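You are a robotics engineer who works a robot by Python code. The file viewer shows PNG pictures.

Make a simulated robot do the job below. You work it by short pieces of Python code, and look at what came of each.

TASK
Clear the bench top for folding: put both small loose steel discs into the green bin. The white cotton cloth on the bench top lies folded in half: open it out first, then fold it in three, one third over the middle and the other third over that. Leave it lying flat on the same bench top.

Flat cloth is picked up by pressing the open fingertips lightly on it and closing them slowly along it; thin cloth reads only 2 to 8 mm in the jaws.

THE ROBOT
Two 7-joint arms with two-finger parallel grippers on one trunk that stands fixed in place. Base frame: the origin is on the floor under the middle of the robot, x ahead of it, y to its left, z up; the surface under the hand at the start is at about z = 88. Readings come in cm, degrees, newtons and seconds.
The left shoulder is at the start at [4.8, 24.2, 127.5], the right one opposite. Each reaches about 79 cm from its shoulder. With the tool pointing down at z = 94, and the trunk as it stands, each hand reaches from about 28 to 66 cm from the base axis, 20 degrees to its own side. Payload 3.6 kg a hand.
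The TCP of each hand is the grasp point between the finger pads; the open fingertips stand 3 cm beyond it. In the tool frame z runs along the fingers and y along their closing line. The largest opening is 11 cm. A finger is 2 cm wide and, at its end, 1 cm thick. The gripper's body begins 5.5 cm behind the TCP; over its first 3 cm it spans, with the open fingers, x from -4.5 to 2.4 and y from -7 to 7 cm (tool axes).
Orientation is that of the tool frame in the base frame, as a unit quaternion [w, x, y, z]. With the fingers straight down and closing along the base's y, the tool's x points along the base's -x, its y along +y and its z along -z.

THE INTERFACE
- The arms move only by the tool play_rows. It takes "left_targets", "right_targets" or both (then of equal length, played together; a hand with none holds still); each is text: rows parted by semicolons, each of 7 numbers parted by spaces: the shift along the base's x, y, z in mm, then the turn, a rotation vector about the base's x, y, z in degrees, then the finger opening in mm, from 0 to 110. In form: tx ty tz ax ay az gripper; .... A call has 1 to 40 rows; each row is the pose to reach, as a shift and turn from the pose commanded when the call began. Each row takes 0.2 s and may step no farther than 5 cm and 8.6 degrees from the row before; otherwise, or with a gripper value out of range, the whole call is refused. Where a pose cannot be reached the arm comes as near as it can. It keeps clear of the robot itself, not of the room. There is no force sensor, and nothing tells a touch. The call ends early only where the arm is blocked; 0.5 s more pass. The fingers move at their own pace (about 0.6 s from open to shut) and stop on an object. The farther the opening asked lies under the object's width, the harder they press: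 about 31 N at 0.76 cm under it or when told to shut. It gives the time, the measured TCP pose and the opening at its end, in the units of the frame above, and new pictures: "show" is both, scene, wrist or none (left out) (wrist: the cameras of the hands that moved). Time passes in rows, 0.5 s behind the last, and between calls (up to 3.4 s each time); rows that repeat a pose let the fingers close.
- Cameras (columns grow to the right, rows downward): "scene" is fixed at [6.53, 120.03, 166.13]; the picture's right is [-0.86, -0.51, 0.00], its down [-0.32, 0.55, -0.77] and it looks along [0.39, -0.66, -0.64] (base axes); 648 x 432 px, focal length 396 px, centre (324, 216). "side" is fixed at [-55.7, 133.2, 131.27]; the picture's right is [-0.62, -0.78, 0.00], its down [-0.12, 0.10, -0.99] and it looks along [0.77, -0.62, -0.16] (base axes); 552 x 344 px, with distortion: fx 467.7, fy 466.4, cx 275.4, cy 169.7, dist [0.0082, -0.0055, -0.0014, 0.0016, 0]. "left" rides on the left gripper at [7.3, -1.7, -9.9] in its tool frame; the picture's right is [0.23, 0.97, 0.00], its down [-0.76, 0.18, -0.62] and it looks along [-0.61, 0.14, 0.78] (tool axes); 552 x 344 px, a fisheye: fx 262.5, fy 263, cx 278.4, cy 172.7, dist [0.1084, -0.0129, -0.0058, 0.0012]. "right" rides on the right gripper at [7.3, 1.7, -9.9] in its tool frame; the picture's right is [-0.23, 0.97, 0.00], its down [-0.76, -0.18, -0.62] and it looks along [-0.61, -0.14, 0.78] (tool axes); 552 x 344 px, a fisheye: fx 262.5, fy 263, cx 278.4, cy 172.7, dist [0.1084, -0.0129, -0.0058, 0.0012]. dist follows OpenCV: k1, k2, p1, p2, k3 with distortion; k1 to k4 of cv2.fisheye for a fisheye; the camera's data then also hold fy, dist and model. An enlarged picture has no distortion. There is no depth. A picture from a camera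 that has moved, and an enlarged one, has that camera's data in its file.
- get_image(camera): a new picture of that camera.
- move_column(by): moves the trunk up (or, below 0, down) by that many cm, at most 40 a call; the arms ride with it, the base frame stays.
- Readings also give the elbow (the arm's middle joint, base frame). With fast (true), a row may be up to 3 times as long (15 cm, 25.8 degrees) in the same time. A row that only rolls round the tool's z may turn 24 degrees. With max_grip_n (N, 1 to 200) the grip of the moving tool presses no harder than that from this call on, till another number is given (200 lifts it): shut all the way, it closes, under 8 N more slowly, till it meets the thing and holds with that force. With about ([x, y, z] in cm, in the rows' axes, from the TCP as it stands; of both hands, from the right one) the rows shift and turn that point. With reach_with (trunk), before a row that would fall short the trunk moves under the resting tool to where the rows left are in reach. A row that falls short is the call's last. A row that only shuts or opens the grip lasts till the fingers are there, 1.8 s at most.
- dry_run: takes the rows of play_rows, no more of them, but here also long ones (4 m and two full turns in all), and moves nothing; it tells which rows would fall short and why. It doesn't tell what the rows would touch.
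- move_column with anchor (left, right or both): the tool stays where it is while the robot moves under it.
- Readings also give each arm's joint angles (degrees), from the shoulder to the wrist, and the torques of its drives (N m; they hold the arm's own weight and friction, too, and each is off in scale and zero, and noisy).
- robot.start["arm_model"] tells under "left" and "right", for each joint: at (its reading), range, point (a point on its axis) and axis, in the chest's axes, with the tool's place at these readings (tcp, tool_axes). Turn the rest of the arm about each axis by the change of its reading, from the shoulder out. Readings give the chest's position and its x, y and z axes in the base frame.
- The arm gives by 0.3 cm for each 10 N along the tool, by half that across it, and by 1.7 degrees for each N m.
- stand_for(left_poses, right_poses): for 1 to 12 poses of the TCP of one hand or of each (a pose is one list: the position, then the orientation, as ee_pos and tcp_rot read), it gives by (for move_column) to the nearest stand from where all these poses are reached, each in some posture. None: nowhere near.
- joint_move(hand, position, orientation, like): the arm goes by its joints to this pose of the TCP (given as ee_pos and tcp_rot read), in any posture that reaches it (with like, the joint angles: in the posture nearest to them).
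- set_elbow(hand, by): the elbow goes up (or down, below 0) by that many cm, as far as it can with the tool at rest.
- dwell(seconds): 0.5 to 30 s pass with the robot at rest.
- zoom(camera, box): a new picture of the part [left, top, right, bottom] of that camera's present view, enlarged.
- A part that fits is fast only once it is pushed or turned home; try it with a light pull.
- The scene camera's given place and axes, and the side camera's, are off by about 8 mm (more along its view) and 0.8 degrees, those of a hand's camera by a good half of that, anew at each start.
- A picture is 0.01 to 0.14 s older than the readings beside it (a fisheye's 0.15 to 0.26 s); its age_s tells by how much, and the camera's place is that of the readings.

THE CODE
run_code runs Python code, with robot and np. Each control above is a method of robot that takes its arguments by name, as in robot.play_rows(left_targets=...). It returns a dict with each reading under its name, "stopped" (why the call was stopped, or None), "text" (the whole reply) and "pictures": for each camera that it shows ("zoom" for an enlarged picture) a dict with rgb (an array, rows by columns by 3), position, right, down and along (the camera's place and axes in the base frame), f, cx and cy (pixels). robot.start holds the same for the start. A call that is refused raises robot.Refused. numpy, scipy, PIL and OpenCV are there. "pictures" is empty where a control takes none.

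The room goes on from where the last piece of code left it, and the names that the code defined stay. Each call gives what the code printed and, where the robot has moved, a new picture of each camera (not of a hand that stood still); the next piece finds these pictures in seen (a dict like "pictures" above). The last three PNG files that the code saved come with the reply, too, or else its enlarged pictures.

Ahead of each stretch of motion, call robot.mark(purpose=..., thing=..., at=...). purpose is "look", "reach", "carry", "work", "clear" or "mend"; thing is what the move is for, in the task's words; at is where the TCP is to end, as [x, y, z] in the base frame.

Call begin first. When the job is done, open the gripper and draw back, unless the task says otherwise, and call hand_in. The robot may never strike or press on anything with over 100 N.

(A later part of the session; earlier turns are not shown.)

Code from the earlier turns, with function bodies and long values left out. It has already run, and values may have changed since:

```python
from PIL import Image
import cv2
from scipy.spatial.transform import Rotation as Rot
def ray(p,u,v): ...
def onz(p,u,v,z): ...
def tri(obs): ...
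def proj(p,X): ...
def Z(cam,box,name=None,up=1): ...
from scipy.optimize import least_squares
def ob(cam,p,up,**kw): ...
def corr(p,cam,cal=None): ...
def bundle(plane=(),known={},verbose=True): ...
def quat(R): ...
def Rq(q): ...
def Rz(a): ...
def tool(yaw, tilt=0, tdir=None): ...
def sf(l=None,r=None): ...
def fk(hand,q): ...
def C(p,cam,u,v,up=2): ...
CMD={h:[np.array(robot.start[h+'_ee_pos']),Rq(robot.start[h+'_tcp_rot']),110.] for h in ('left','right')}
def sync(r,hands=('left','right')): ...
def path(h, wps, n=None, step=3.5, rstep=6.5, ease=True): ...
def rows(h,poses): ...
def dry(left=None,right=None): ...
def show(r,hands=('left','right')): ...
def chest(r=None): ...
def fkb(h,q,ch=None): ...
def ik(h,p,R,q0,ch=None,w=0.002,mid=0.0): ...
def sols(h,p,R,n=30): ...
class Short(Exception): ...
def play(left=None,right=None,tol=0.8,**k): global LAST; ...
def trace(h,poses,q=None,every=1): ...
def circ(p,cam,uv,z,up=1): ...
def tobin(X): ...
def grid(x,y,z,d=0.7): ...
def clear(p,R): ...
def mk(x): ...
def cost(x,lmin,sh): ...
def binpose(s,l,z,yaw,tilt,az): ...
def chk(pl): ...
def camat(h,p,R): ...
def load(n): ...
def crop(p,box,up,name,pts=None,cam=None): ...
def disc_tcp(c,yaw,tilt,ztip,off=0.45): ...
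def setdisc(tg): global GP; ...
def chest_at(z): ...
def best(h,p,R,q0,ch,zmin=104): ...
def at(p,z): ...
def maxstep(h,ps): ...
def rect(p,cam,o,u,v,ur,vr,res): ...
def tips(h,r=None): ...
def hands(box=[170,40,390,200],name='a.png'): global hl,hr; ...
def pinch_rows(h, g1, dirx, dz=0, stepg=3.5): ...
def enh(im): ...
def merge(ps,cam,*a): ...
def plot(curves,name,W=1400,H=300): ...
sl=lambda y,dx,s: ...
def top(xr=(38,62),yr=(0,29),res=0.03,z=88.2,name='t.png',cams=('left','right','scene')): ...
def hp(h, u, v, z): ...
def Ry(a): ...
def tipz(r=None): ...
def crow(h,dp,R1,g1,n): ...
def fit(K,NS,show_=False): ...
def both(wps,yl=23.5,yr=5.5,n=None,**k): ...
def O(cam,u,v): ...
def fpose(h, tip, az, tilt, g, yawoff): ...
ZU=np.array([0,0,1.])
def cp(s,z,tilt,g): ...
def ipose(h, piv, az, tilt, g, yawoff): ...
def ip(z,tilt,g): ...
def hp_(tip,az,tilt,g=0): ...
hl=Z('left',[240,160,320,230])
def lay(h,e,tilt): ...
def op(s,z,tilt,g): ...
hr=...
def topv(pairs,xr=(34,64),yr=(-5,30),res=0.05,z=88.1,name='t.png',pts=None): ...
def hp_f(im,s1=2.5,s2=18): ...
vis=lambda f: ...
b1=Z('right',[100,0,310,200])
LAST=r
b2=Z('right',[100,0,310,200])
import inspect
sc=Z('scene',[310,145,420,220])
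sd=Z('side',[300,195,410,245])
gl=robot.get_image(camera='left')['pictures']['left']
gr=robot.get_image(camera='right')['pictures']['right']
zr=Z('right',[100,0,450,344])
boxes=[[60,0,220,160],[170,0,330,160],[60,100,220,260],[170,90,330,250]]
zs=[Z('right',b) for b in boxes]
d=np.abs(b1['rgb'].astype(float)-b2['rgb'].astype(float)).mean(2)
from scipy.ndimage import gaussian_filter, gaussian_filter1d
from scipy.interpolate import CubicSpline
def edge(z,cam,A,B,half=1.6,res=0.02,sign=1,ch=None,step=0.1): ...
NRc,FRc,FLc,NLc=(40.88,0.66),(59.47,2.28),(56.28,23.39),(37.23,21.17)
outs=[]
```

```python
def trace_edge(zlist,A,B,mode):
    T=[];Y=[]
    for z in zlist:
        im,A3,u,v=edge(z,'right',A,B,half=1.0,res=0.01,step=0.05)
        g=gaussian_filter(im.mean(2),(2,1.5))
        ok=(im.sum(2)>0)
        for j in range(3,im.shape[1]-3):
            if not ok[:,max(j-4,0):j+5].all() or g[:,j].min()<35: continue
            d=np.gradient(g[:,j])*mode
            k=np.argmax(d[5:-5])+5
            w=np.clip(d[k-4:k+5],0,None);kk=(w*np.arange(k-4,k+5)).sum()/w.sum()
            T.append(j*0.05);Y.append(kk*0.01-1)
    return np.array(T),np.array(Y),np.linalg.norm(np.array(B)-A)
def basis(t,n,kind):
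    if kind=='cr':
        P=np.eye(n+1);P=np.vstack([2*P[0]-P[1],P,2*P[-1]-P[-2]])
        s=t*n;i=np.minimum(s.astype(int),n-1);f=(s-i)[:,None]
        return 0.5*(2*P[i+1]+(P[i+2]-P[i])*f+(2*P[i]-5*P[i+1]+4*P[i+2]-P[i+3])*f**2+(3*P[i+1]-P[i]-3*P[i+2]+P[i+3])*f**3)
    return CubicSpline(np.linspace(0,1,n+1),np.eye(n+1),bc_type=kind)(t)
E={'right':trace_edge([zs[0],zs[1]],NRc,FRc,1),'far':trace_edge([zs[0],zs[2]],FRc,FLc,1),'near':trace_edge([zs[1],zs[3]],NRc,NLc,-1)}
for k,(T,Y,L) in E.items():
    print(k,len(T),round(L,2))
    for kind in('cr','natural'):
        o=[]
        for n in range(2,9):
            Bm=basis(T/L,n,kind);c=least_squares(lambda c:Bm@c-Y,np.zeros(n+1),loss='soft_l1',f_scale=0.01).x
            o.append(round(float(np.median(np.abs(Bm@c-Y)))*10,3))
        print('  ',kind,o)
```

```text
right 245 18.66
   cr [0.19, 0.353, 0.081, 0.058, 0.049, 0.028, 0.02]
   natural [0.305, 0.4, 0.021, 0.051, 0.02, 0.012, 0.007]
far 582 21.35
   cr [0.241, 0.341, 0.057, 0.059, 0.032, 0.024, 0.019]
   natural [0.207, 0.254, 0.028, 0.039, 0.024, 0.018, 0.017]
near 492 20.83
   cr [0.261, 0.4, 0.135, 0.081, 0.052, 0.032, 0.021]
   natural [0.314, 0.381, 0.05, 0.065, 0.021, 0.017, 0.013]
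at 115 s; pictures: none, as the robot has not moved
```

```python
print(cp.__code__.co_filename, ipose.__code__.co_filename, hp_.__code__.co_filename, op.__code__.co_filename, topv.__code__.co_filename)
print(''.join(inspect.findsource(ipose)[0]))
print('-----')
print(''.join(inspect.findsource(cp)[0]))
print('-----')
print(''.join(inspect.findsource(ip)[0]))
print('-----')
print(''.join(inspect.findsource(hp_)[0]))
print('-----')
print(''.join(inspect.findsource(op)[0]))
```

```text
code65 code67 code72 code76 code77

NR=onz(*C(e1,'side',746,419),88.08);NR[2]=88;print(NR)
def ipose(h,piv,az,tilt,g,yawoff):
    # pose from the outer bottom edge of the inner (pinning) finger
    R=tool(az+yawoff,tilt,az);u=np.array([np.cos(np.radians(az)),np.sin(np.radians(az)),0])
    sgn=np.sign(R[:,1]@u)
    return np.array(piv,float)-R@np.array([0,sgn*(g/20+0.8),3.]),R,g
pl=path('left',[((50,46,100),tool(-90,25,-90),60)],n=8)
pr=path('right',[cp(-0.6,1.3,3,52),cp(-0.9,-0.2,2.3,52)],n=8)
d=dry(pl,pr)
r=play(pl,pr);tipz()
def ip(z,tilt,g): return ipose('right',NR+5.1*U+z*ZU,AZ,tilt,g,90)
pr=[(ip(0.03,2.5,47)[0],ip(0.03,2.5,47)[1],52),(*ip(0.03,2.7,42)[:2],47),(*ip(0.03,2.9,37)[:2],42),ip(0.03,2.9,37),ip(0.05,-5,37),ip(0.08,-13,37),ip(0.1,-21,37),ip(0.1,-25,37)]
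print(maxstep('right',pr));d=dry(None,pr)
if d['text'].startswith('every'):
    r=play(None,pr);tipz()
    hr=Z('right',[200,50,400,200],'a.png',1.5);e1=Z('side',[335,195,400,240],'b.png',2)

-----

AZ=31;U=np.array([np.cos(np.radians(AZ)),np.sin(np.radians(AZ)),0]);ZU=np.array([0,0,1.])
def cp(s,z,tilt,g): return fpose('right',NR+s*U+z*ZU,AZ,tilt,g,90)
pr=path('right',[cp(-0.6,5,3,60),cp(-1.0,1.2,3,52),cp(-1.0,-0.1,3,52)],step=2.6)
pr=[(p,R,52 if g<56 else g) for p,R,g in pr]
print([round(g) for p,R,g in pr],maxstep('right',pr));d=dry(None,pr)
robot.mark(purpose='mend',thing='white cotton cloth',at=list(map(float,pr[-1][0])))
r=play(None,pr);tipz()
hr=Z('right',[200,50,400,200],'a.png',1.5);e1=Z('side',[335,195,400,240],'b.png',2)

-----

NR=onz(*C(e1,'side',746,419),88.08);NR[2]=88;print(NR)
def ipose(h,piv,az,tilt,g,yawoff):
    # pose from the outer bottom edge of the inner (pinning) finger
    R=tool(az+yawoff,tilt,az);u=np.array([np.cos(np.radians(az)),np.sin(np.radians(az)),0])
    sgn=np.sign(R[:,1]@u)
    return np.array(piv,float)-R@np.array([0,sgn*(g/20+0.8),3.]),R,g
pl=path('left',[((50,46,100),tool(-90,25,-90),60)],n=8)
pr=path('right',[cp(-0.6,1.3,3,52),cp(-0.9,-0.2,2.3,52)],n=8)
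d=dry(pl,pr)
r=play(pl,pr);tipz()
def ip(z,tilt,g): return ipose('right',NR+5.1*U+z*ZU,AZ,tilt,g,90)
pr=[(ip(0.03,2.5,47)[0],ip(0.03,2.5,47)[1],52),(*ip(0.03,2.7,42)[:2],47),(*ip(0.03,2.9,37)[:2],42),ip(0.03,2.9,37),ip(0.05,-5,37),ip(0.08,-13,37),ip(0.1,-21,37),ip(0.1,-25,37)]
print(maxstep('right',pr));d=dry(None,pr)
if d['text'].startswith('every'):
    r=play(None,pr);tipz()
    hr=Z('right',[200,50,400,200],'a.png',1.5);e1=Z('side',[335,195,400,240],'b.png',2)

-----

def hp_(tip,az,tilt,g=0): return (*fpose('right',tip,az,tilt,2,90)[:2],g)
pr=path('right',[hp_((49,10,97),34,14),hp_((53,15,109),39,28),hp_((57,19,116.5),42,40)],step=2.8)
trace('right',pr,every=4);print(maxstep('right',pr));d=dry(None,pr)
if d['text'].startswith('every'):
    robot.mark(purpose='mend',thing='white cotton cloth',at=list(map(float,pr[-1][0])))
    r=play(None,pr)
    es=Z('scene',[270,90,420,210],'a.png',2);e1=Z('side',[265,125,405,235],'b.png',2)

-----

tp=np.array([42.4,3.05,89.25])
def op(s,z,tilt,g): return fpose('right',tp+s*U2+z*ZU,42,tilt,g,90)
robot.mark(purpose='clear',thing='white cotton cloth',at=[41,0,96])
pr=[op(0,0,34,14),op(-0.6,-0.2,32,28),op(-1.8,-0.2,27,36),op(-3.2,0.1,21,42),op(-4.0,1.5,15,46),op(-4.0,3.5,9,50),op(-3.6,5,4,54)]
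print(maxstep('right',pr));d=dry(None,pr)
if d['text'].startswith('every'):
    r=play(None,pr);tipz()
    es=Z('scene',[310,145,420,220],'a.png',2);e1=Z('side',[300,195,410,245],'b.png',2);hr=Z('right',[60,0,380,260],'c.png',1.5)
at 115 s; pictures: none, as the robot has not moved
```

```python
def uv(az): return np.array([np.cos(np.radians(az)),np.sin(np.radians(az)),0])
def rotv(ax,deg): ax=np.array(ax,float);return Rot.from_rotvec(ax/np.linalg.norm(ax)*np.radians(deg)).as_matrix()
def about(pose,pt,R):
    p,Rt,g=pose;return pt+R@(p-pt),R@Rt,g
A4=np.array([40.88,0.66,88]);A3=np.array([39.91,5.77,88]);B4=np.array([45.56,0.65,88])
A0=np.array([37.23,21.17,88]);B0=np.array([41.99,21.73,88])
aR=46;aL=9;UR=uv(aR);UL=uv(aL);L0=A0+0.25*uv(aL-90)
def Rf(s,z,t,g): return fpose('right',A4+s*UR+z*ZU,aR,t,g,90)
def Ri(z,t,g): return ipose('right',A4+4.5*UR+z*ZU,aR,t,g,90)
def Lf(s,z,t,g): return fpose('left',L0+s*UL+z*ZU,aL,t,g,-90)
def Li(z,t,g): return ipose('left',L0+5.9*UL+z*ZU,aL,t,g,-90)
hinge=(B0-B4)/np.linalg.norm(B0-B4)
dg=(A3-B4)/np.linalg.norm(A3-B4)
print('foot',(A3-A4)@UR,(B4-A4)@UR)
apex=A4+3.15*UR+3.55*ZU
def Rgrasp(rho,depth=2.0,g=0):
    P=Rf(3.05,3.55-depth,0,2);P=about(P,apex,rotv(UR,-rho));return P[0],P[1],g
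def Rfold(th,be,rho,g=0):
    P=Rgrasp(rho,g=g);P=about(P,B4+0.1*ZU,rotv(dg,be-90));return about(P,B4+0.1*ZU,rotv(hinge,th))
def Lfold(th,depth=2.0,g=0):
    P=Lf(4.7,4.9-depth,0,2);P=about(P,B0+0.1*ZU,rotv(hinge,th-90));return P[0],P[1],g
for rho in(0,20):
    print('rho',rho)
    for th,be in[(0,90),(30,60),(60,30),(90,0),(120,0)]:
        p,R,g=Rfold(th,be,rho);print(th,p.round(1),'z',R[:,2].round(2),'y',R[:,1].round(2))
print('left',[ (Lfold(t)[0].round(1),Lfold(t)[1][:,2].round(2)) for t in(90,120)])
print('RIGHT')
seq=[Rf(-0.9,3,2,46),Rf(-0.9,-0.2,2.3,46),Ri(0.03,2.9,27),Ri(0.05,-8,27),Ri(0.1,-18,27),Rf(1.9,2.2,-9,27),Rf(2.85,2.3,8,27),Rgrasp(10),Rgrasp(20)]+[Rfold(t,max(90-t,0),20) for t in(20,40,60,90,105,125)]
trace('right',seq)
print('LEFT')
seq=path('left',[Lf(-0.9,4,2,60)])[2::3]+[Lf(-0.9,-0.1,2.3,60),Li(0.03,2.9,38),Li(0.05,-10,38),Li(0.1,-23,38),Lf(2.6,3,-10,38),Lf(4.3,3.5,8,38),Lfold(90),Lfold(105),Lfold(125)]
trace('left',seq)
```

```text
foot 3.002007760385275 3.2438077757447203
rho 0
0 [43.1  2.9 92.6] z [ 0.  0. -1.] y [-0.69 -0.72  0.  ]
30 [44.   1.7 93.4] z [-0.14  0.29 -0.95] y [-0.76 -0.65 -0.08]
60 [44.9  0.8 93.6] z [-0.18  0.51 -0.84] y [-0.89 -0.44 -0.08]
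90 [45.6  0.6 93.7] z [-0.1   0.61 -0.79] y [-0.99 -0.14  0.02]
120 [48.3  1.  92.9] z [-0.49  0.54 -0.68] y [-0.85 -0.12  0.52]
rho 20
0 [42.8  3.2 92.5] z [ 0.25 -0.24 -0.94] y [-0.69 -0.72  0.  ]
30 [43.8  1.9 93.4] z [ 0.08  0.03 -1.  ] y [-0.76 -0.65 -0.08]
60 [44.8  1.1 93.8] z [-0.03  0.23 -0.97] y [-0.89 -0.44 -0.08]
90 [45.5  0.9 93.8] z [-0.06  0.31 -0.95] y [-0.99 -0.14  0.02]
120 [48.4  1.3 93.1] z [-0.53  0.23 -0.82] y [-0.85 -0.12  0.52]
left [(array([42. , 21.7, 93.9]), array([ 0.,  0., -1.])), (array([44.9, 22.2, 93.1]), array([-0.49, -0.08, -0.87]))]
RIGHT
1 [41.78  1.59 94.08] [ 118.   11. -100.  108. -107.   93.  110.] 0.00 [ 40. -27. 118.]
2 [41.77  1.58 90.89] [ 114.   11. -102.  108. -111.   90.  113.] 0.00 [ 41. -27. 116.]
3 [42.41  2.24 90.92] [ 114.   10. -102.  106. -111.   90.  112.] 0.00 [ 41. -27. 116.]
4 [42.82  2.67 91.32] [ 115.    4. -104.   95. -104.   99.  101.] 0.00 [ 41. -23. 116.]
5 [43.23  3.09 91.62] [ 116.   -2. -107.   84.  -99.  109.   90.] 0.00 [ 41. -20. 117.]
6 [43.45  3.32 92.95] [ 117.    2. -103.   91. -102.  102.   97.] 0.00 [ 41. -23. 117.]
7 [43.5   3.37 93.46] [ 115.   11.  -98.  106. -114.   91.  112.] 0.00 [ 41. -27. 116.]
8 [42.94  3.05 92.53] [ 119.    3. -104.  102. -113.   99.  110.] 0.00 [ 40. -23. 118.]
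9 [42.82  3.16 92.49] [ 123.   -3. -107.  102. -117.  102.  114.] 0.00 [ 40. -20. 120.]
10 [43.41  2.32 93.17] [ 118.    7. -102.  105. -114.   97.  114.] 0.00 [ 40. -25. 118.]
11 [44.1   1.61 93.58] [ 113.   15.  -97.  106. -111.   92.  117.] 0.00 [ 41. -29. 115.]
12 [44.75  1.1  93.78] [ 109.   20.  -93.  106. -109.   89.  123.] 0.00 [ 40. -32. 113.]
13 [45.55  0.86 93.85] [ 105.   22.  -89.  105. -108.   88.  138.] 0.00 [ 40. -33. 111.]
14 [47.02  1.1  93.65] [104.  17. -89.  88. -97.  98. 124.] 0.00 [ 41. -30. 111.]
15 [48.8   1.41 92.79] [102.   6. -94.  62. -90. 118. 104.] 0.01 [ 41. -25. 110.]
LEFT
1 [47.66 40.61 98.93] [  86.   75.  -57.   97.  148. -122.  -22.] 0.00 [ 20.  54. 109.]
2 [43.96 32.1  97.25] [  87.   73.  -61.  119.  139. -118.    1.] 0.00 [ 22.  53. 109.]
3 [40.65 24.48 95.75] [  94.   62.  -70.  131.  136. -122.   28.] 0.00 [ 27.  51. 109.]
4 [39.22 21.23 91.02] [  89.   56.  -75.  135.  126. -121.   38.] 0.00 [ 30.  48. 106.]
5 [40.28 21.4  90.89] [  89.   55.  -75.  133.  125. -121.   36.] 0.00 [ 30.  48. 106.]
6 [40.98 21.51 91.47] [  92.   53.  -77.  122.  139. -123.   31.] 0.00 [ 31.  47. 107.]
7 [41.8  21.64 91.92] [  94.   50.  -80.  110.  153. -128.   28.] 0.00 [ 32.  46. 107.]
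8 [42.2  21.7  93.62] [  95.   52.  -77.  119.  144. -126.   32.] 0.00 [ 31.  47. 108.]
9 [42.96 21.82 94.74] [  94.   54.  -73.  130.  128. -124.   36.] 0.00 [ 30.  48. 108.]
10 [42.01 21.67 93.9 ] [  94.   54.  -74.  127.  134. -124.   35.] 0.00 [ 31.  48. 108.]
11 [43.49 21.92 93.7 ] [  96.   50.  -78.  112.  149. -129.   29.] 0.00 [ 32.  46. 108.]
12 [45.29 22.23 92.85] [ 108.   44. -102.   94.  164. -122.   11.] 1.31 [ 34.  44. 112.]
at 115 s; pictures: none, as the robot has not moved
```

```python
L0=A0+0.45*uv(aL-90)
def Lfold(th,depth=2.0,g=0,rho=12):
    P=Lf(4.7,4.9-depth,0,2);P=about(P,B0+4.9*ZU,rotv(UL,-rho));P=about(P,B0+0.1*ZU,rotv(hinge,th-90));return P[0],P[1],g
print(Lfold(90)[1][:,2]);trace('left',[Lf(4.3,3.5,8,38),Lfold(90),Lfold(105),Lfold(115),Lfold(125)],q=np.array([94,54,-73,130,128,-124,36.]))
pl=path('left',[((44,32,97.5),tool(-86,10,-90),60),Lf(-0.9,2.6,2,60),Lf(-0.9,-0.1,2.2,60)],n=14)
pr=path('right',[Rf(-0.9,2.6,2.5,46),Rf(-0.9,-0.2,2.5,46)],n=8)
pr=[(CMD['right'][0],CMD['right'][1],46)]*6+[(p,R,46) for p,R,g in pr]
print(maxstep('left',pl),maxstep('right',pr));d=dry(pl,pr)
if d['text'].startswith('every'):
    robot.mark(purpose='reach',thing='white cotton cloth',at=list(map(float,pl[-1][0])))
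    r=play(pl,pr);tipz()
    hands([190,40,400,200]);e1=Z('side',[300,195,410,245],'b.png',2)
```

```text
[ 0.03 -0.21 -0.98]
1 [42.99 21.63 94.74] [  94.   54.  -73.  130.  128. -124.   37.] 0.00 [ 31.  48. 108.]
2 [42.01 21.69 93.93] [  85.   60.  -65.  129.  128. -111.   22.] 0.00 [ 27.  50. 106.]
3 [43.5  21.94 93.73] [  88.   56.  -69.  114.  144. -118.   19.] 0.00 [ 29.  49. 106.]
4 [44.44 22.1  93.38] [  90.   52.  -73.  104.  155. -123.   19.] 0.00 [ 31.  47. 106.]
5 [45.3  22.25 92.87] [  97.   49.  -86.   94.  164. -122.   13.] 0.32 [ 32.  46. 108.]
(np.float64(3.5599809664809956), np.float64(3.3655738730329054)) (np.float64(1.0802682077744519), np.float64(1.2160483823322894))
every row is in reach
t 118.6 stopped None
left [39.21 21.   91.18] err [-0.05 -0.04  0.17] rot [-0.07 -0.33  0.17] w 5.92 elbow [29.76, 48.28, 106.45] 
  q [89.5, 55.3, -75.2, 135.0, 125.8, -120.8, 38.9] tau [7.25, 1.81, 4.3, -0.24, 0.3, 0.09, -0.17]
right [41.6   1.53 91.13] err [-0.16 -0.04  0.23] rot [-0.21 -0.14 -0.06] w 4.61 elbow [41.01, -27.28, 116.1] 
  q [114.7, 11.2, -101.9, 108.8, -111.1, 90.6, 113.3] tau [12.9, 1.69, 5.55, -1.09, -0.03, -0.31, 0.15]
["left joints allow a turn about the tool's z of: [240.0, -140.0]", "right joints allow a turn about the tool's z of: [90.0, -280.0]"]
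chest [8.28, 0.04, 110.83]
left tips [36.34 20.53 88.05] [42.34 21.5  88.32]
right tips [43.35  3.33 88.23] [40.04 -0.1  88.03]
at 119 s; pictures: scene, right, left, side, a.png, b.png
```

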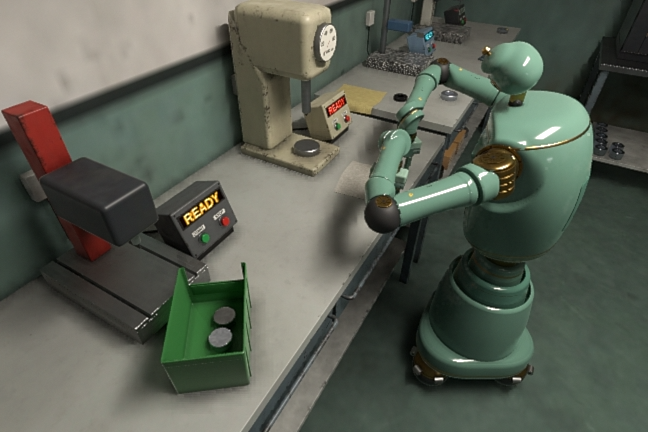

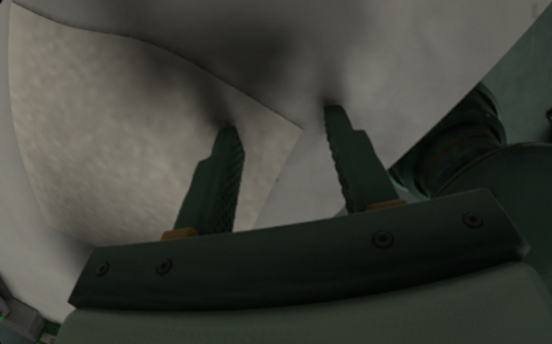

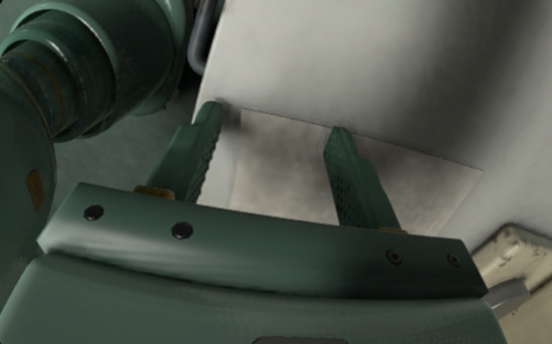

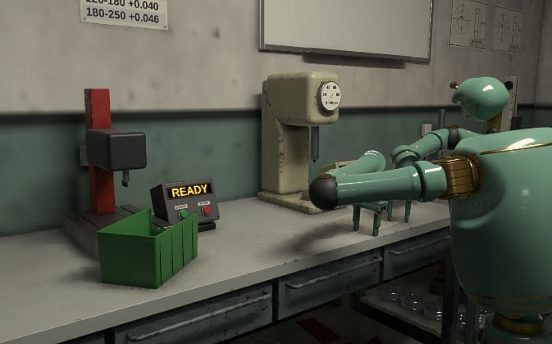

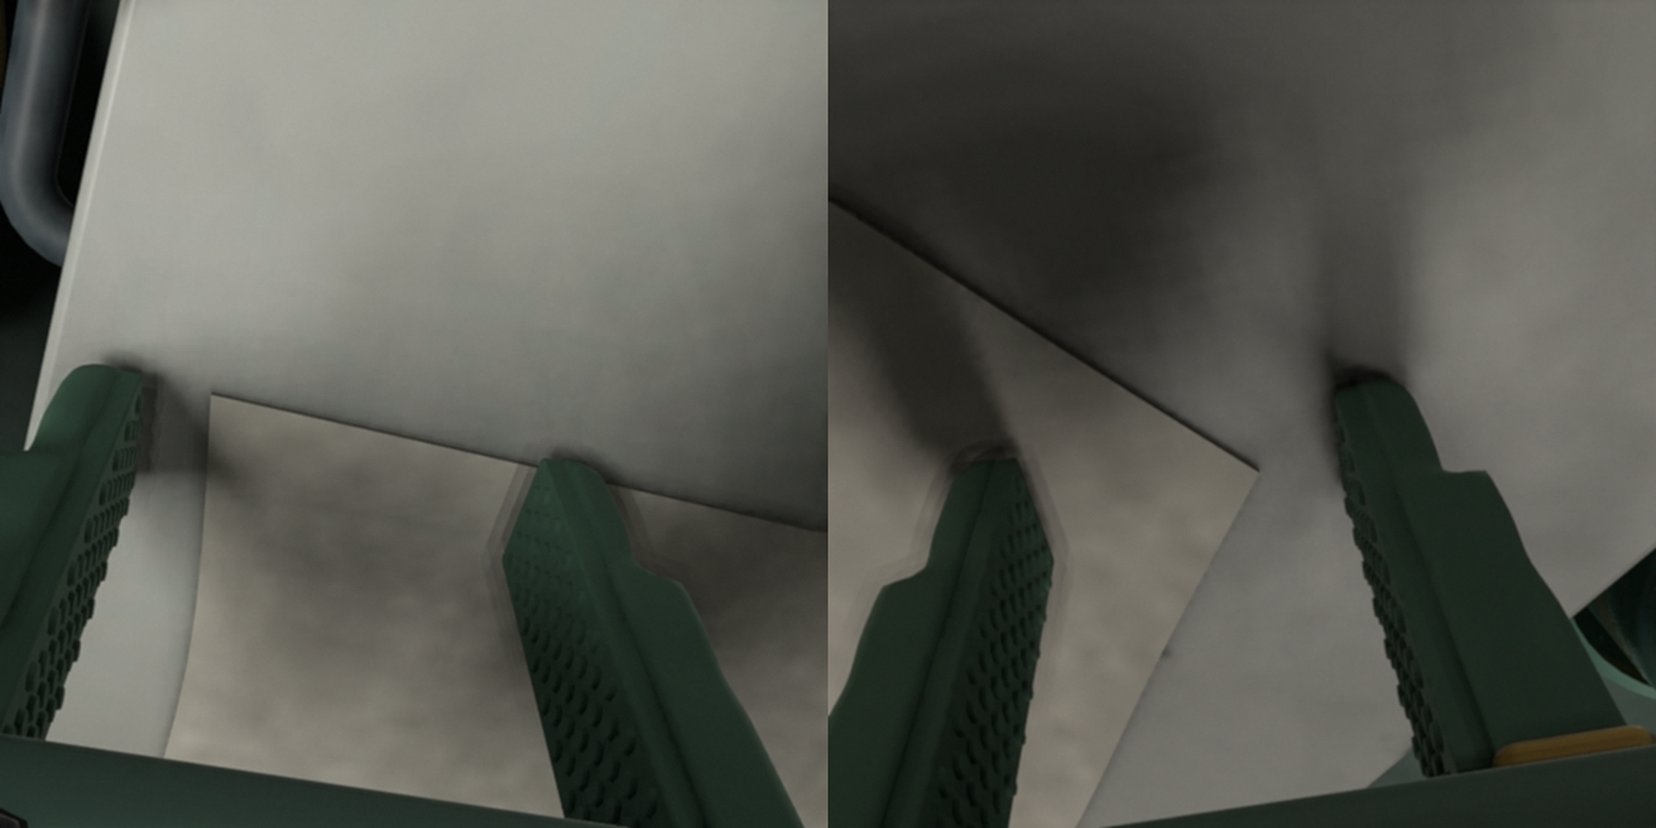

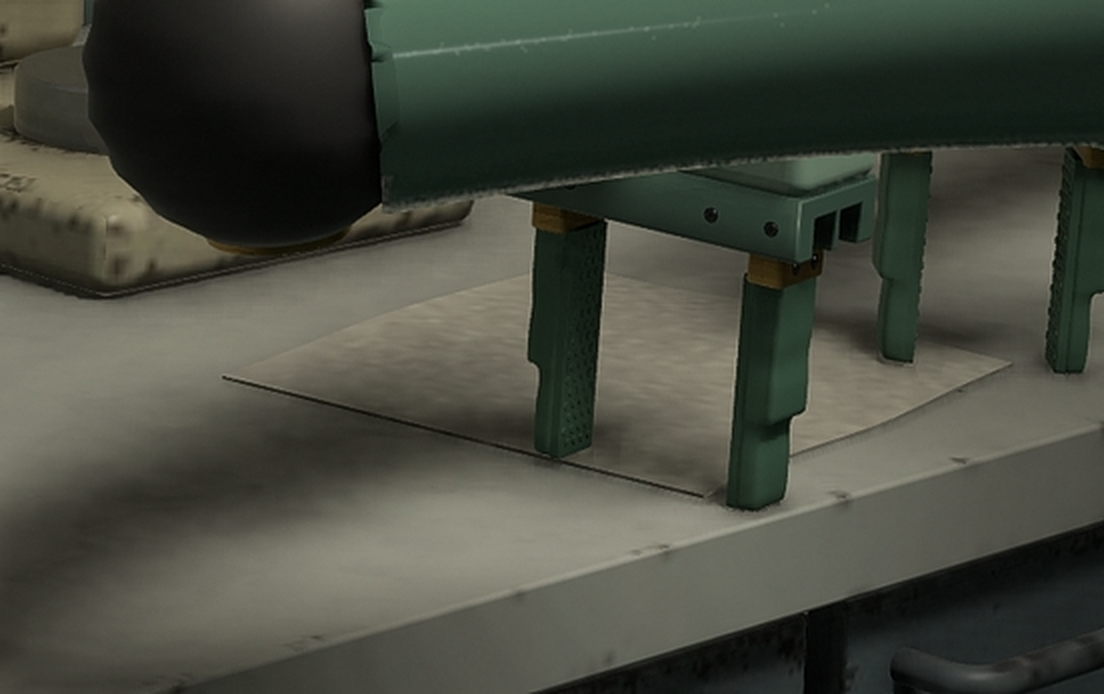

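```python
gl_=[60,55,50,45,41,38];gr_=[46,42,38,34,30,27]
pl=[(*Li(0.0,1.7+0.08*i,gl_[i+1])[:2],gl_[i]) for i in range(5)]+[Li(0.0,2.0,38),Li(0.03,-6,38),Li(0.06,-14,38),Li(0.09,-22,38)]
pr=[(*Ri(0.03,2.6+0.1*i,gr_[i+1])[:2],gr_[i]) for i in range(5)]+[Ri(0.03,3.1,27),Ri(0.05,-4.5,27),Ri(0.08,-12,27),Ri(0.1,-20,27)]
print(maxstep('left',pl),maxstep('right',pr));d=dry(pl,pr)
if d['text'].startswith('every'):
    robot.mark(purpose='work',thing='white cotton cloth',at=list(map(float,pl[-1][0])))
    r=play(pl,pr);tipz()
    hands([190,40,400,200]);e1=Z('side',[335,200,410,248],'b.png',2)
```

```text
(np.float64(0.5828183612564491), np.float64(8.0)) (np.float64(0.5219819886335605), np.float64(7.999999999999997))
every row is in reach
t 121.0 stopped None
left [41.81 21.26 91.99] err [ 0.04 -0.17  0.11] rot [ 0.23 -0.56  0.47] w 3.75 elbow [32.39, 46.27, 107.47] 
  q [94.6, 50.0, -80.4, 111.9, 151.5, -126.8, 28.7] tau [9.17, 0.55, 5.93, -0.39, 0.51, 0.26, -0.16]
right [43.28  3.07 91.76] err [-0.04 -0.11  0.11] rot [-0.06  0.16  0.08] w 2.64 elbow [40.42, -19.25, 117.11] 
  q [117.2, -3.9, -108.4, 81.4, -96.9, 110.0, 87.2] tau [15.85, 3.61, 5.59, -1.63, 0.06, 0.02, 0.15]
["left joints allow a turn about the tool's z of: [220.0, -190.0]", "right joints allow a turn about the tool's z of: [80.0, -260.0]"]
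chest [8.24, 0.07, 110.82]
left tips [38.93 20.79 89.91] [42.52 21.39 88.48]
right tips [43.47  3.28 88.46] [41.65  1.38 89.43]
at 121 s; pictures: scene, right, left, side, a.png, b.png
```

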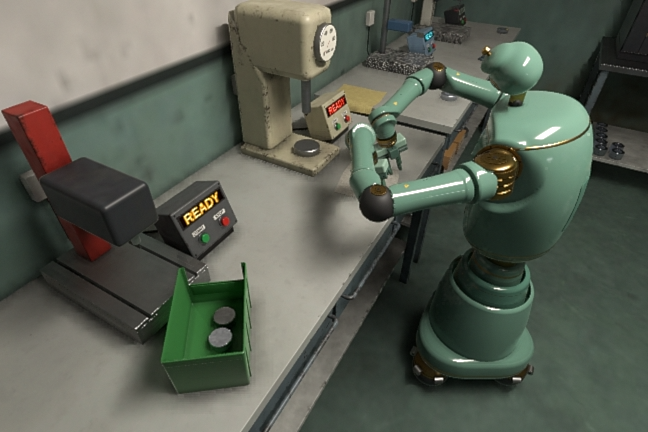

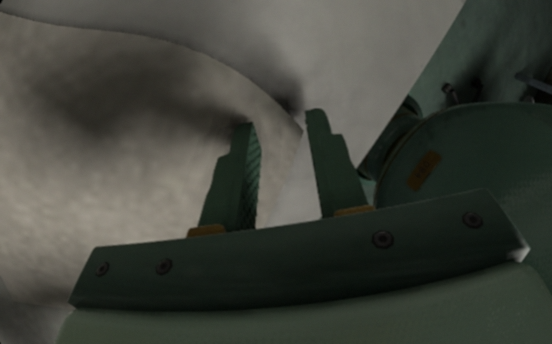

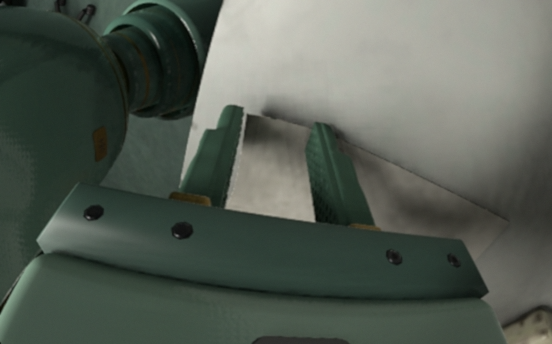

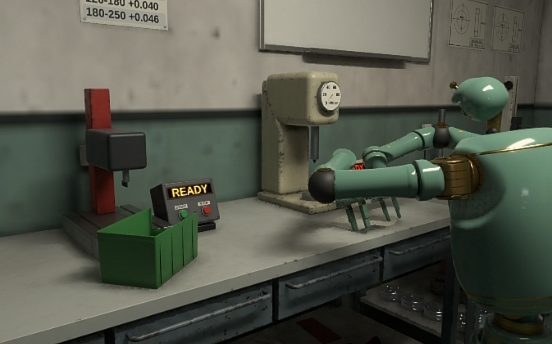

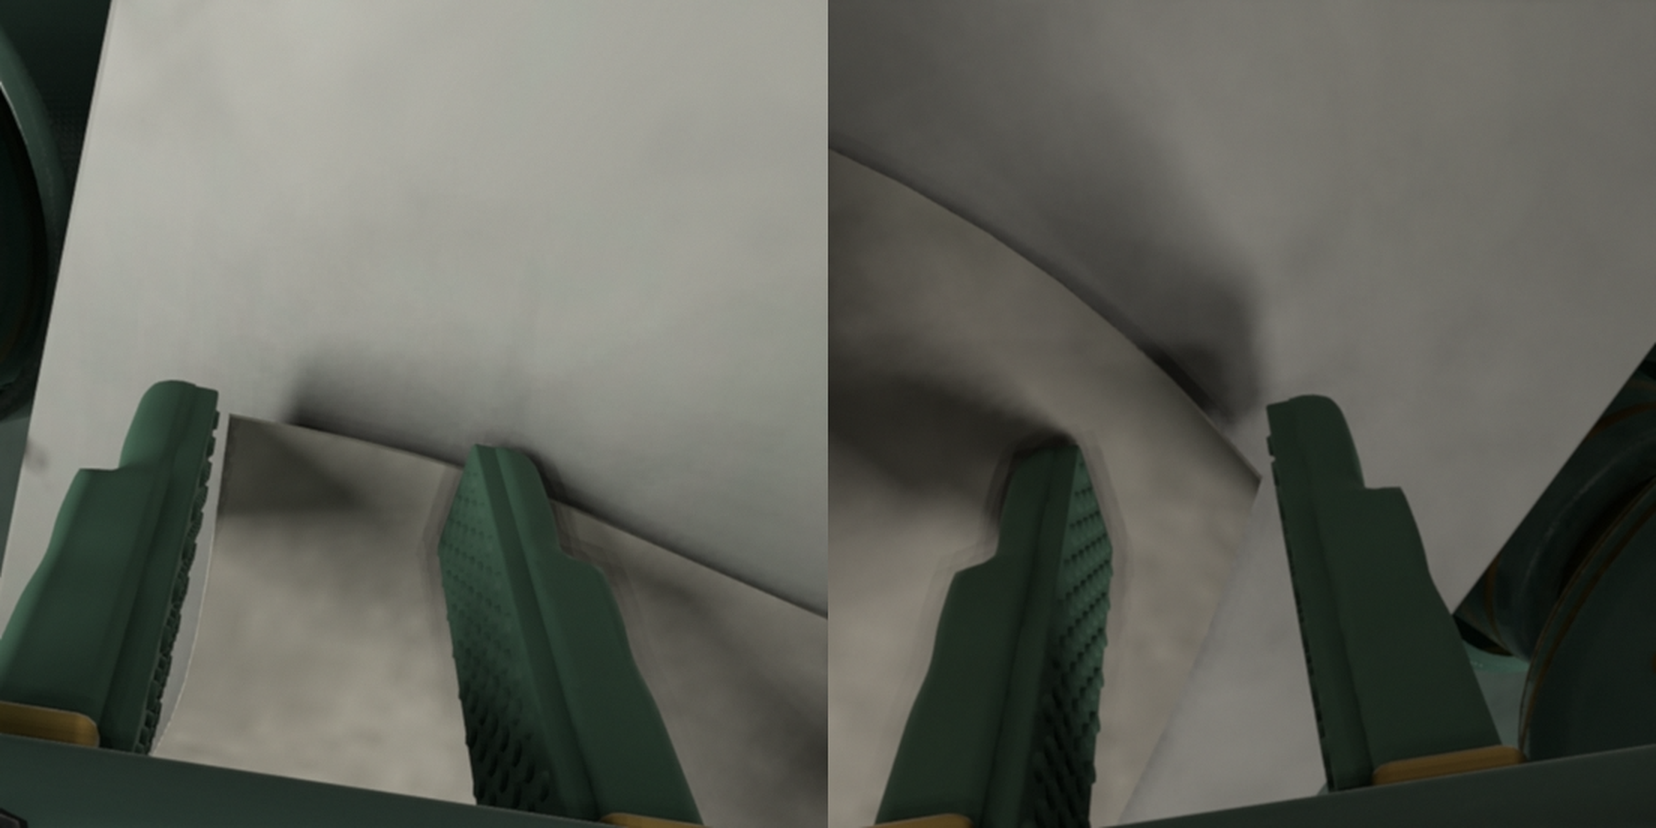

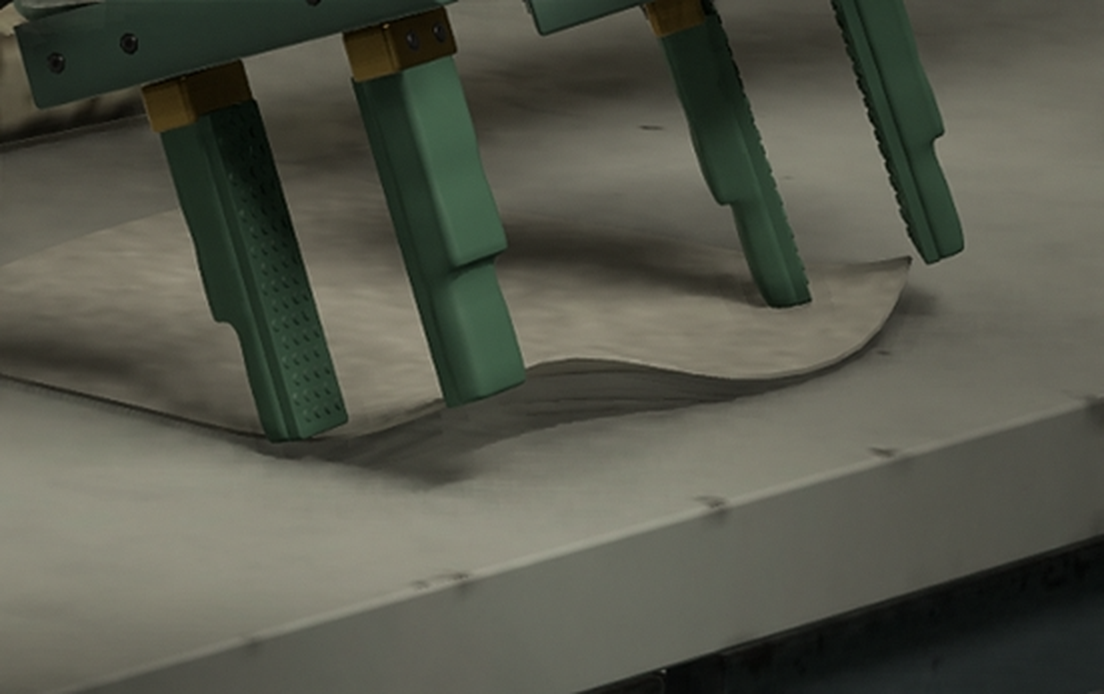

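```python
pr=[Rf(1.6,1.75,-18,27),Rf(1.95,2.1,-12,27),Rf(2.3,2.3,-5,27),Rf(2.6,2.3,2,27),Rf(2.9,2.2,7,27)]
pl=[Lf(2.0,2.25,-21,38),Lf(2.4,2.6,-17,38),Lf(2.8,2.9,-12,38),Lf(3.2,3.1,-6,38),Lf(3.6,3.15,0,38)]
print(maxstep('left',pl),maxstep('right',pr));d=dry(pl,pr)
if d['text'].startswith('every'):
    robot.mark(purpose='work',thing='white cotton cloth',at=list(map(float,pl[-1][0])))
    r=play(pl,pr);tipz()
    hands([190,40,400,200]);e1=Z('side',[335,195,410,245],'b.png',2)
```

```text
(np.float64(0.5963059140687785), np.float64(6.000000000000001)) (np.float64(0.6129874879688432), np.float64(7.000000000000002))
every row is in reach
t 122.4 stopped None
left [42.72 21.49 94.23] err [-0.01 -0.1   0.08] rot [ 0.04 -0.48  0.49] w 3.72 elbow [30.73, 47.46, 108.15] 
  q [94.4, 53.2, -73.8, 125.7, 134.4, -124.9, 35.1] tau [9.5, 0.17, 6.19, -0.86, 0.15, 0.09, -0.12]
right [43.55  3.31 93.45] err [-0.02 -0.14  0.11] rot [ 0.03 -0.04  0.23] w 2.67 elbow [40.32, -26.78, 117.24] 
  q [117.0, 10.1, -100.6, 105.7, -109.9, 88.0, 112.5] tau [15.33, 3.14, 7.42, -1.33, -0.08, -0.35, 0.04]
["left joints allow a turn about the tool's z of: [230.0, -170.0]", "right joints allow a turn about the tool's z of: [90.0, -280.0]"]
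chest [8.23, 0.08, 110.86]
left tips [40.83 21.17 91.21] [44.66 21.81 91.25]
right tips [44.78  4.59 90.65] [42.83  2.56 90.3 ]
at 122 s; pictures: scene, right, left, side, a.png, b.png
```

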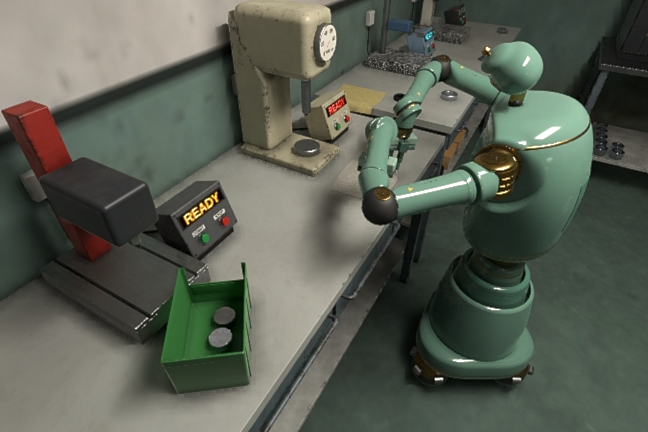

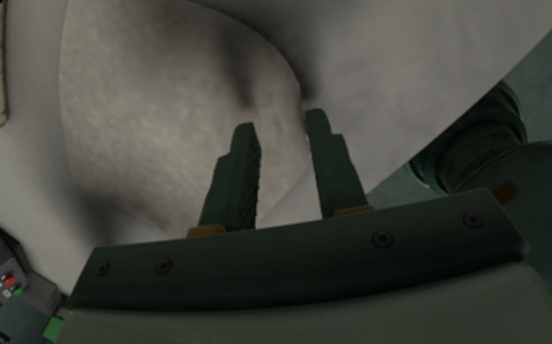

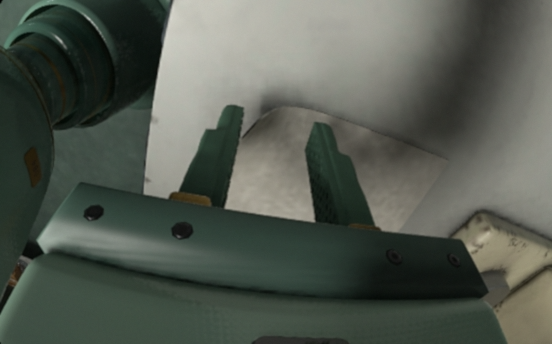

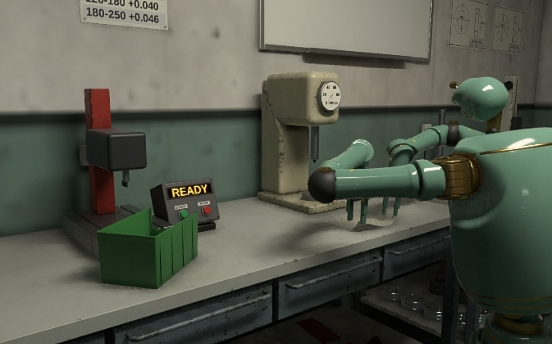

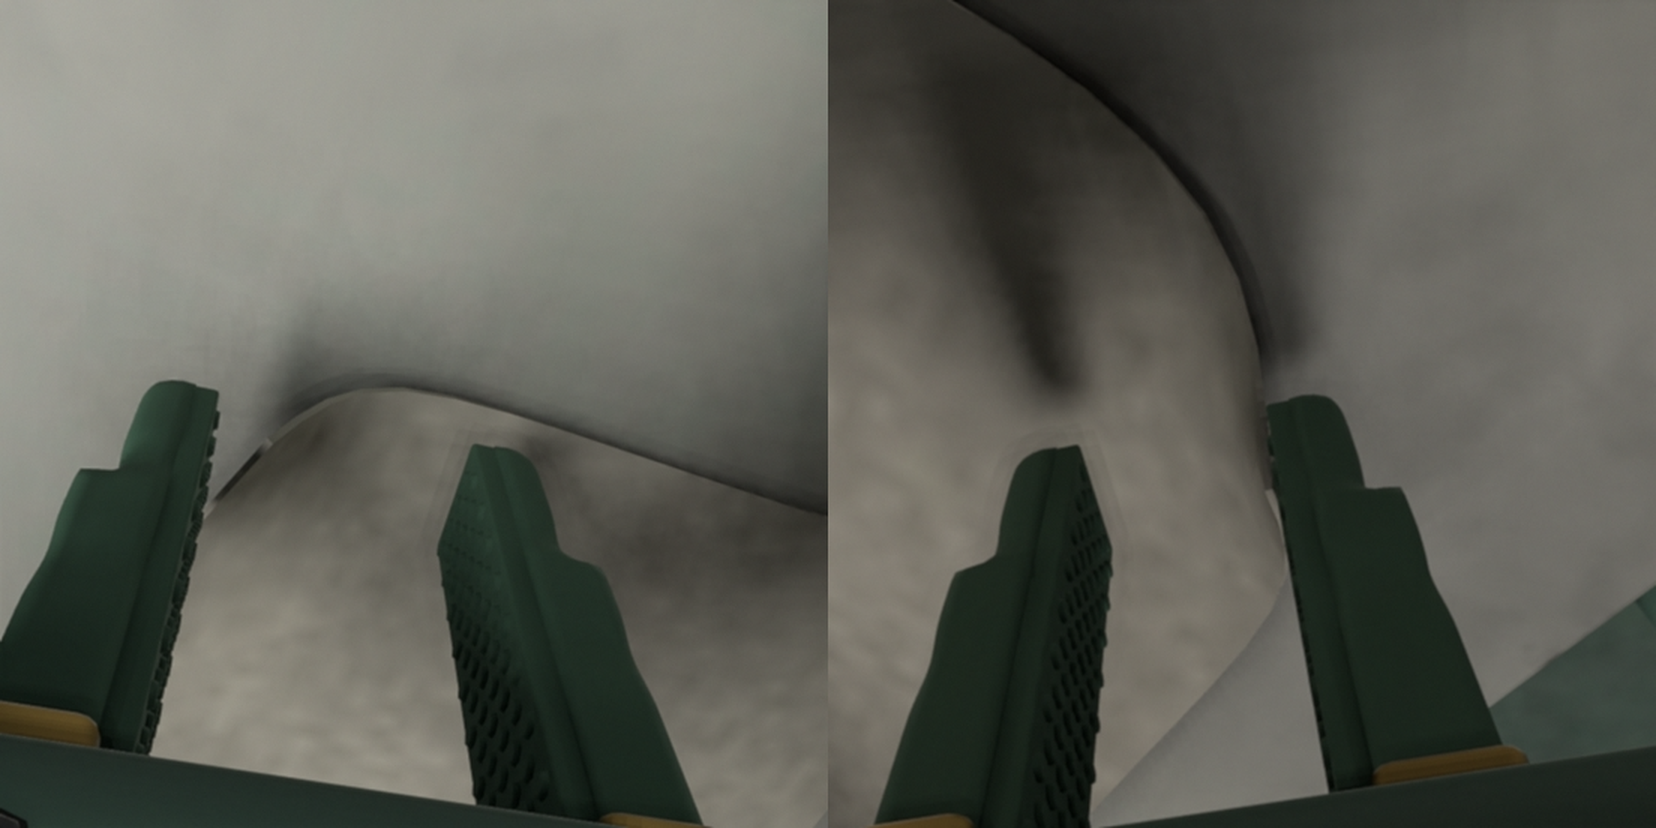

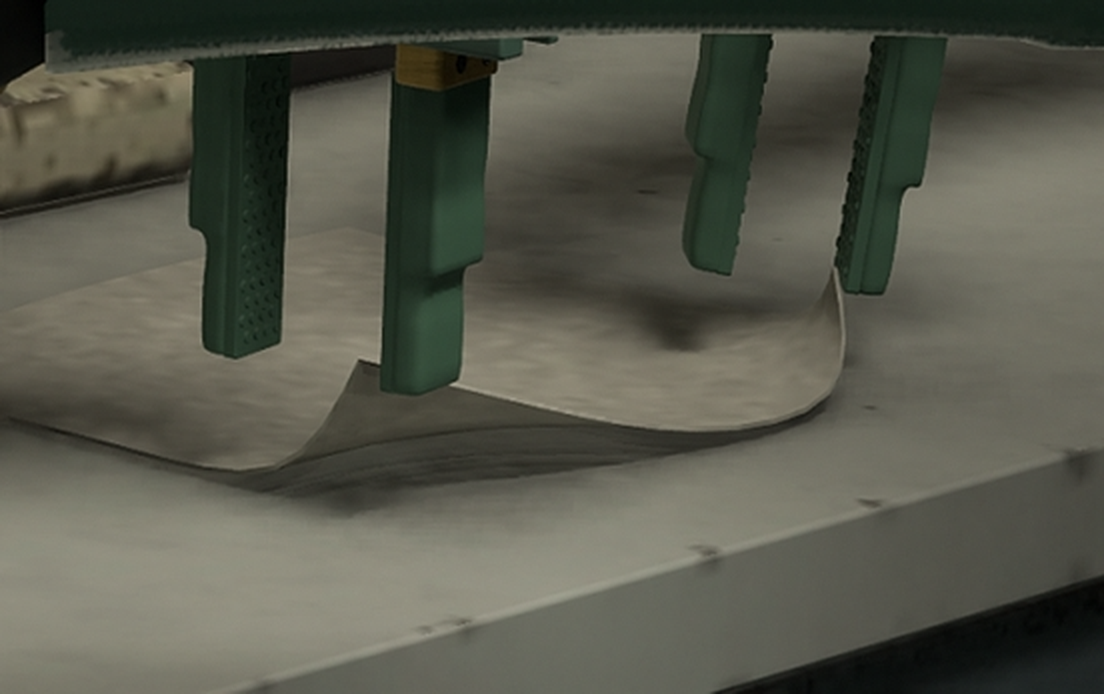

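```python
a0=tri([C(e1,'side',360,360),C(hl,'left',217,498,1.5)]);a4=tri([C(e1,'side',835,268),C(hr,'right',440,490,1.5)])
print(a0,a4)
for h,a in(('left',a0[0]),('right',a4[0])):
    print(h,'in tool',Rq(LAST[h+'_tcp_rot']).T@(a-np.array(LAST[h+'_ee_pos'])))
zl=Z('left',[170,40,480,260]);zr=Z('right',[30,0,380,240])
topv([(zl,'left'),(zr,'right')],name='t.png')
```

```text
(array([41.41, 21.22, 91.82]), [0.52, 0.52]) (array([42.72,  2.77, 90.67]), [0.02, 0.02])
left in tool [-0.05 -1.36  2.39]
right in tool [-0.22  1.3   2.64]
at 122 s; pictures: t.png
```

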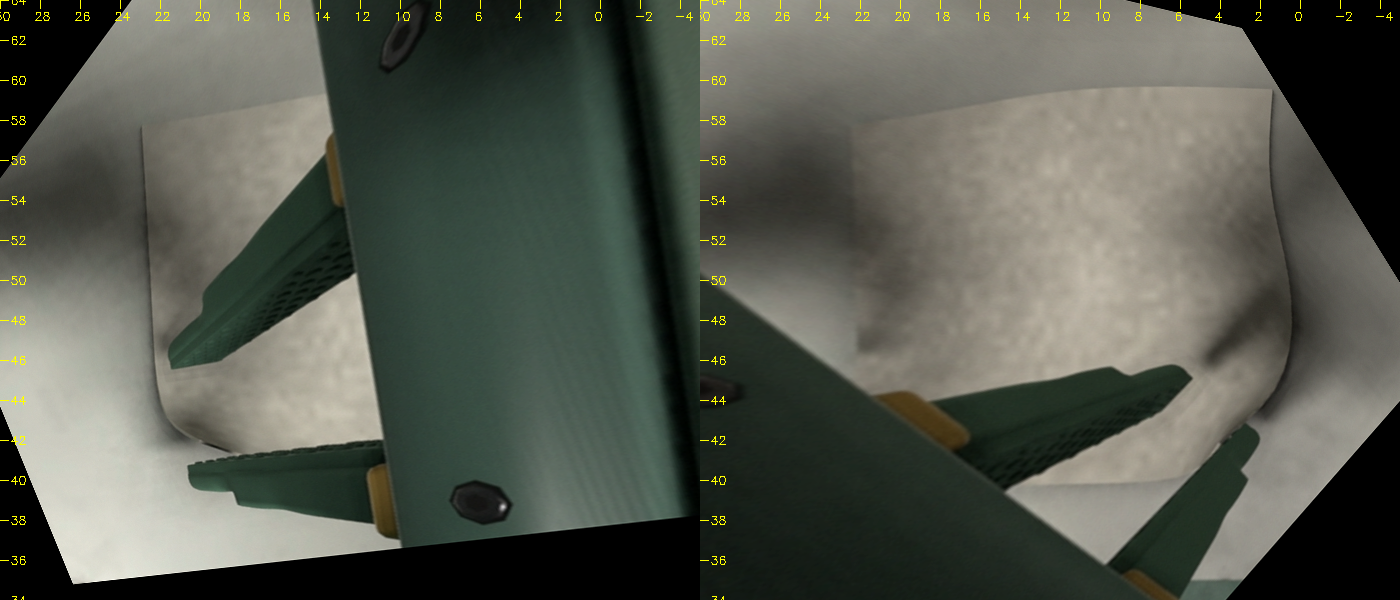

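```python
hl2=Z('left',[215,95,295,175],'a.png',1.6);s2=Z('side',[348,212,378,236],'b.png',1.6);sc=Z('scene',[335,150,415,210],'c.png',1.6)
for z_ in(91.2,91.5,91.8,92.1,92.4):
    p=onz(*C(e1,'side',360,360),z_);print(p,Rq(LAST['left_tcp_rot']).T@(p-np.array(LAST['left_ee_pos'])),proj(corr(hl2,'left'),p[None])*1.6)
```

```text
[42.82 20.33 91.2 ] [-1.16 -0.12  3.03] [[613.31 576.27]]
[42.08 21.18 91.5 ] [-0.2  -0.71  2.72] [[537.32 432.83]]
[41.34 22.03 91.8 ] [ 0.76 -1.3   2.42] [[451.12 270.12]]
[40.6  22.88 92.1 ] [ 1.72 -1.88  2.11] [[352.5   83.97]]
[39.86 23.72 92.4 ] [ 2.68 -2.47  1.81] [[ 238.56 -131.1 ]]
at 122 s; pictures: a.png, b.png, c.png
```

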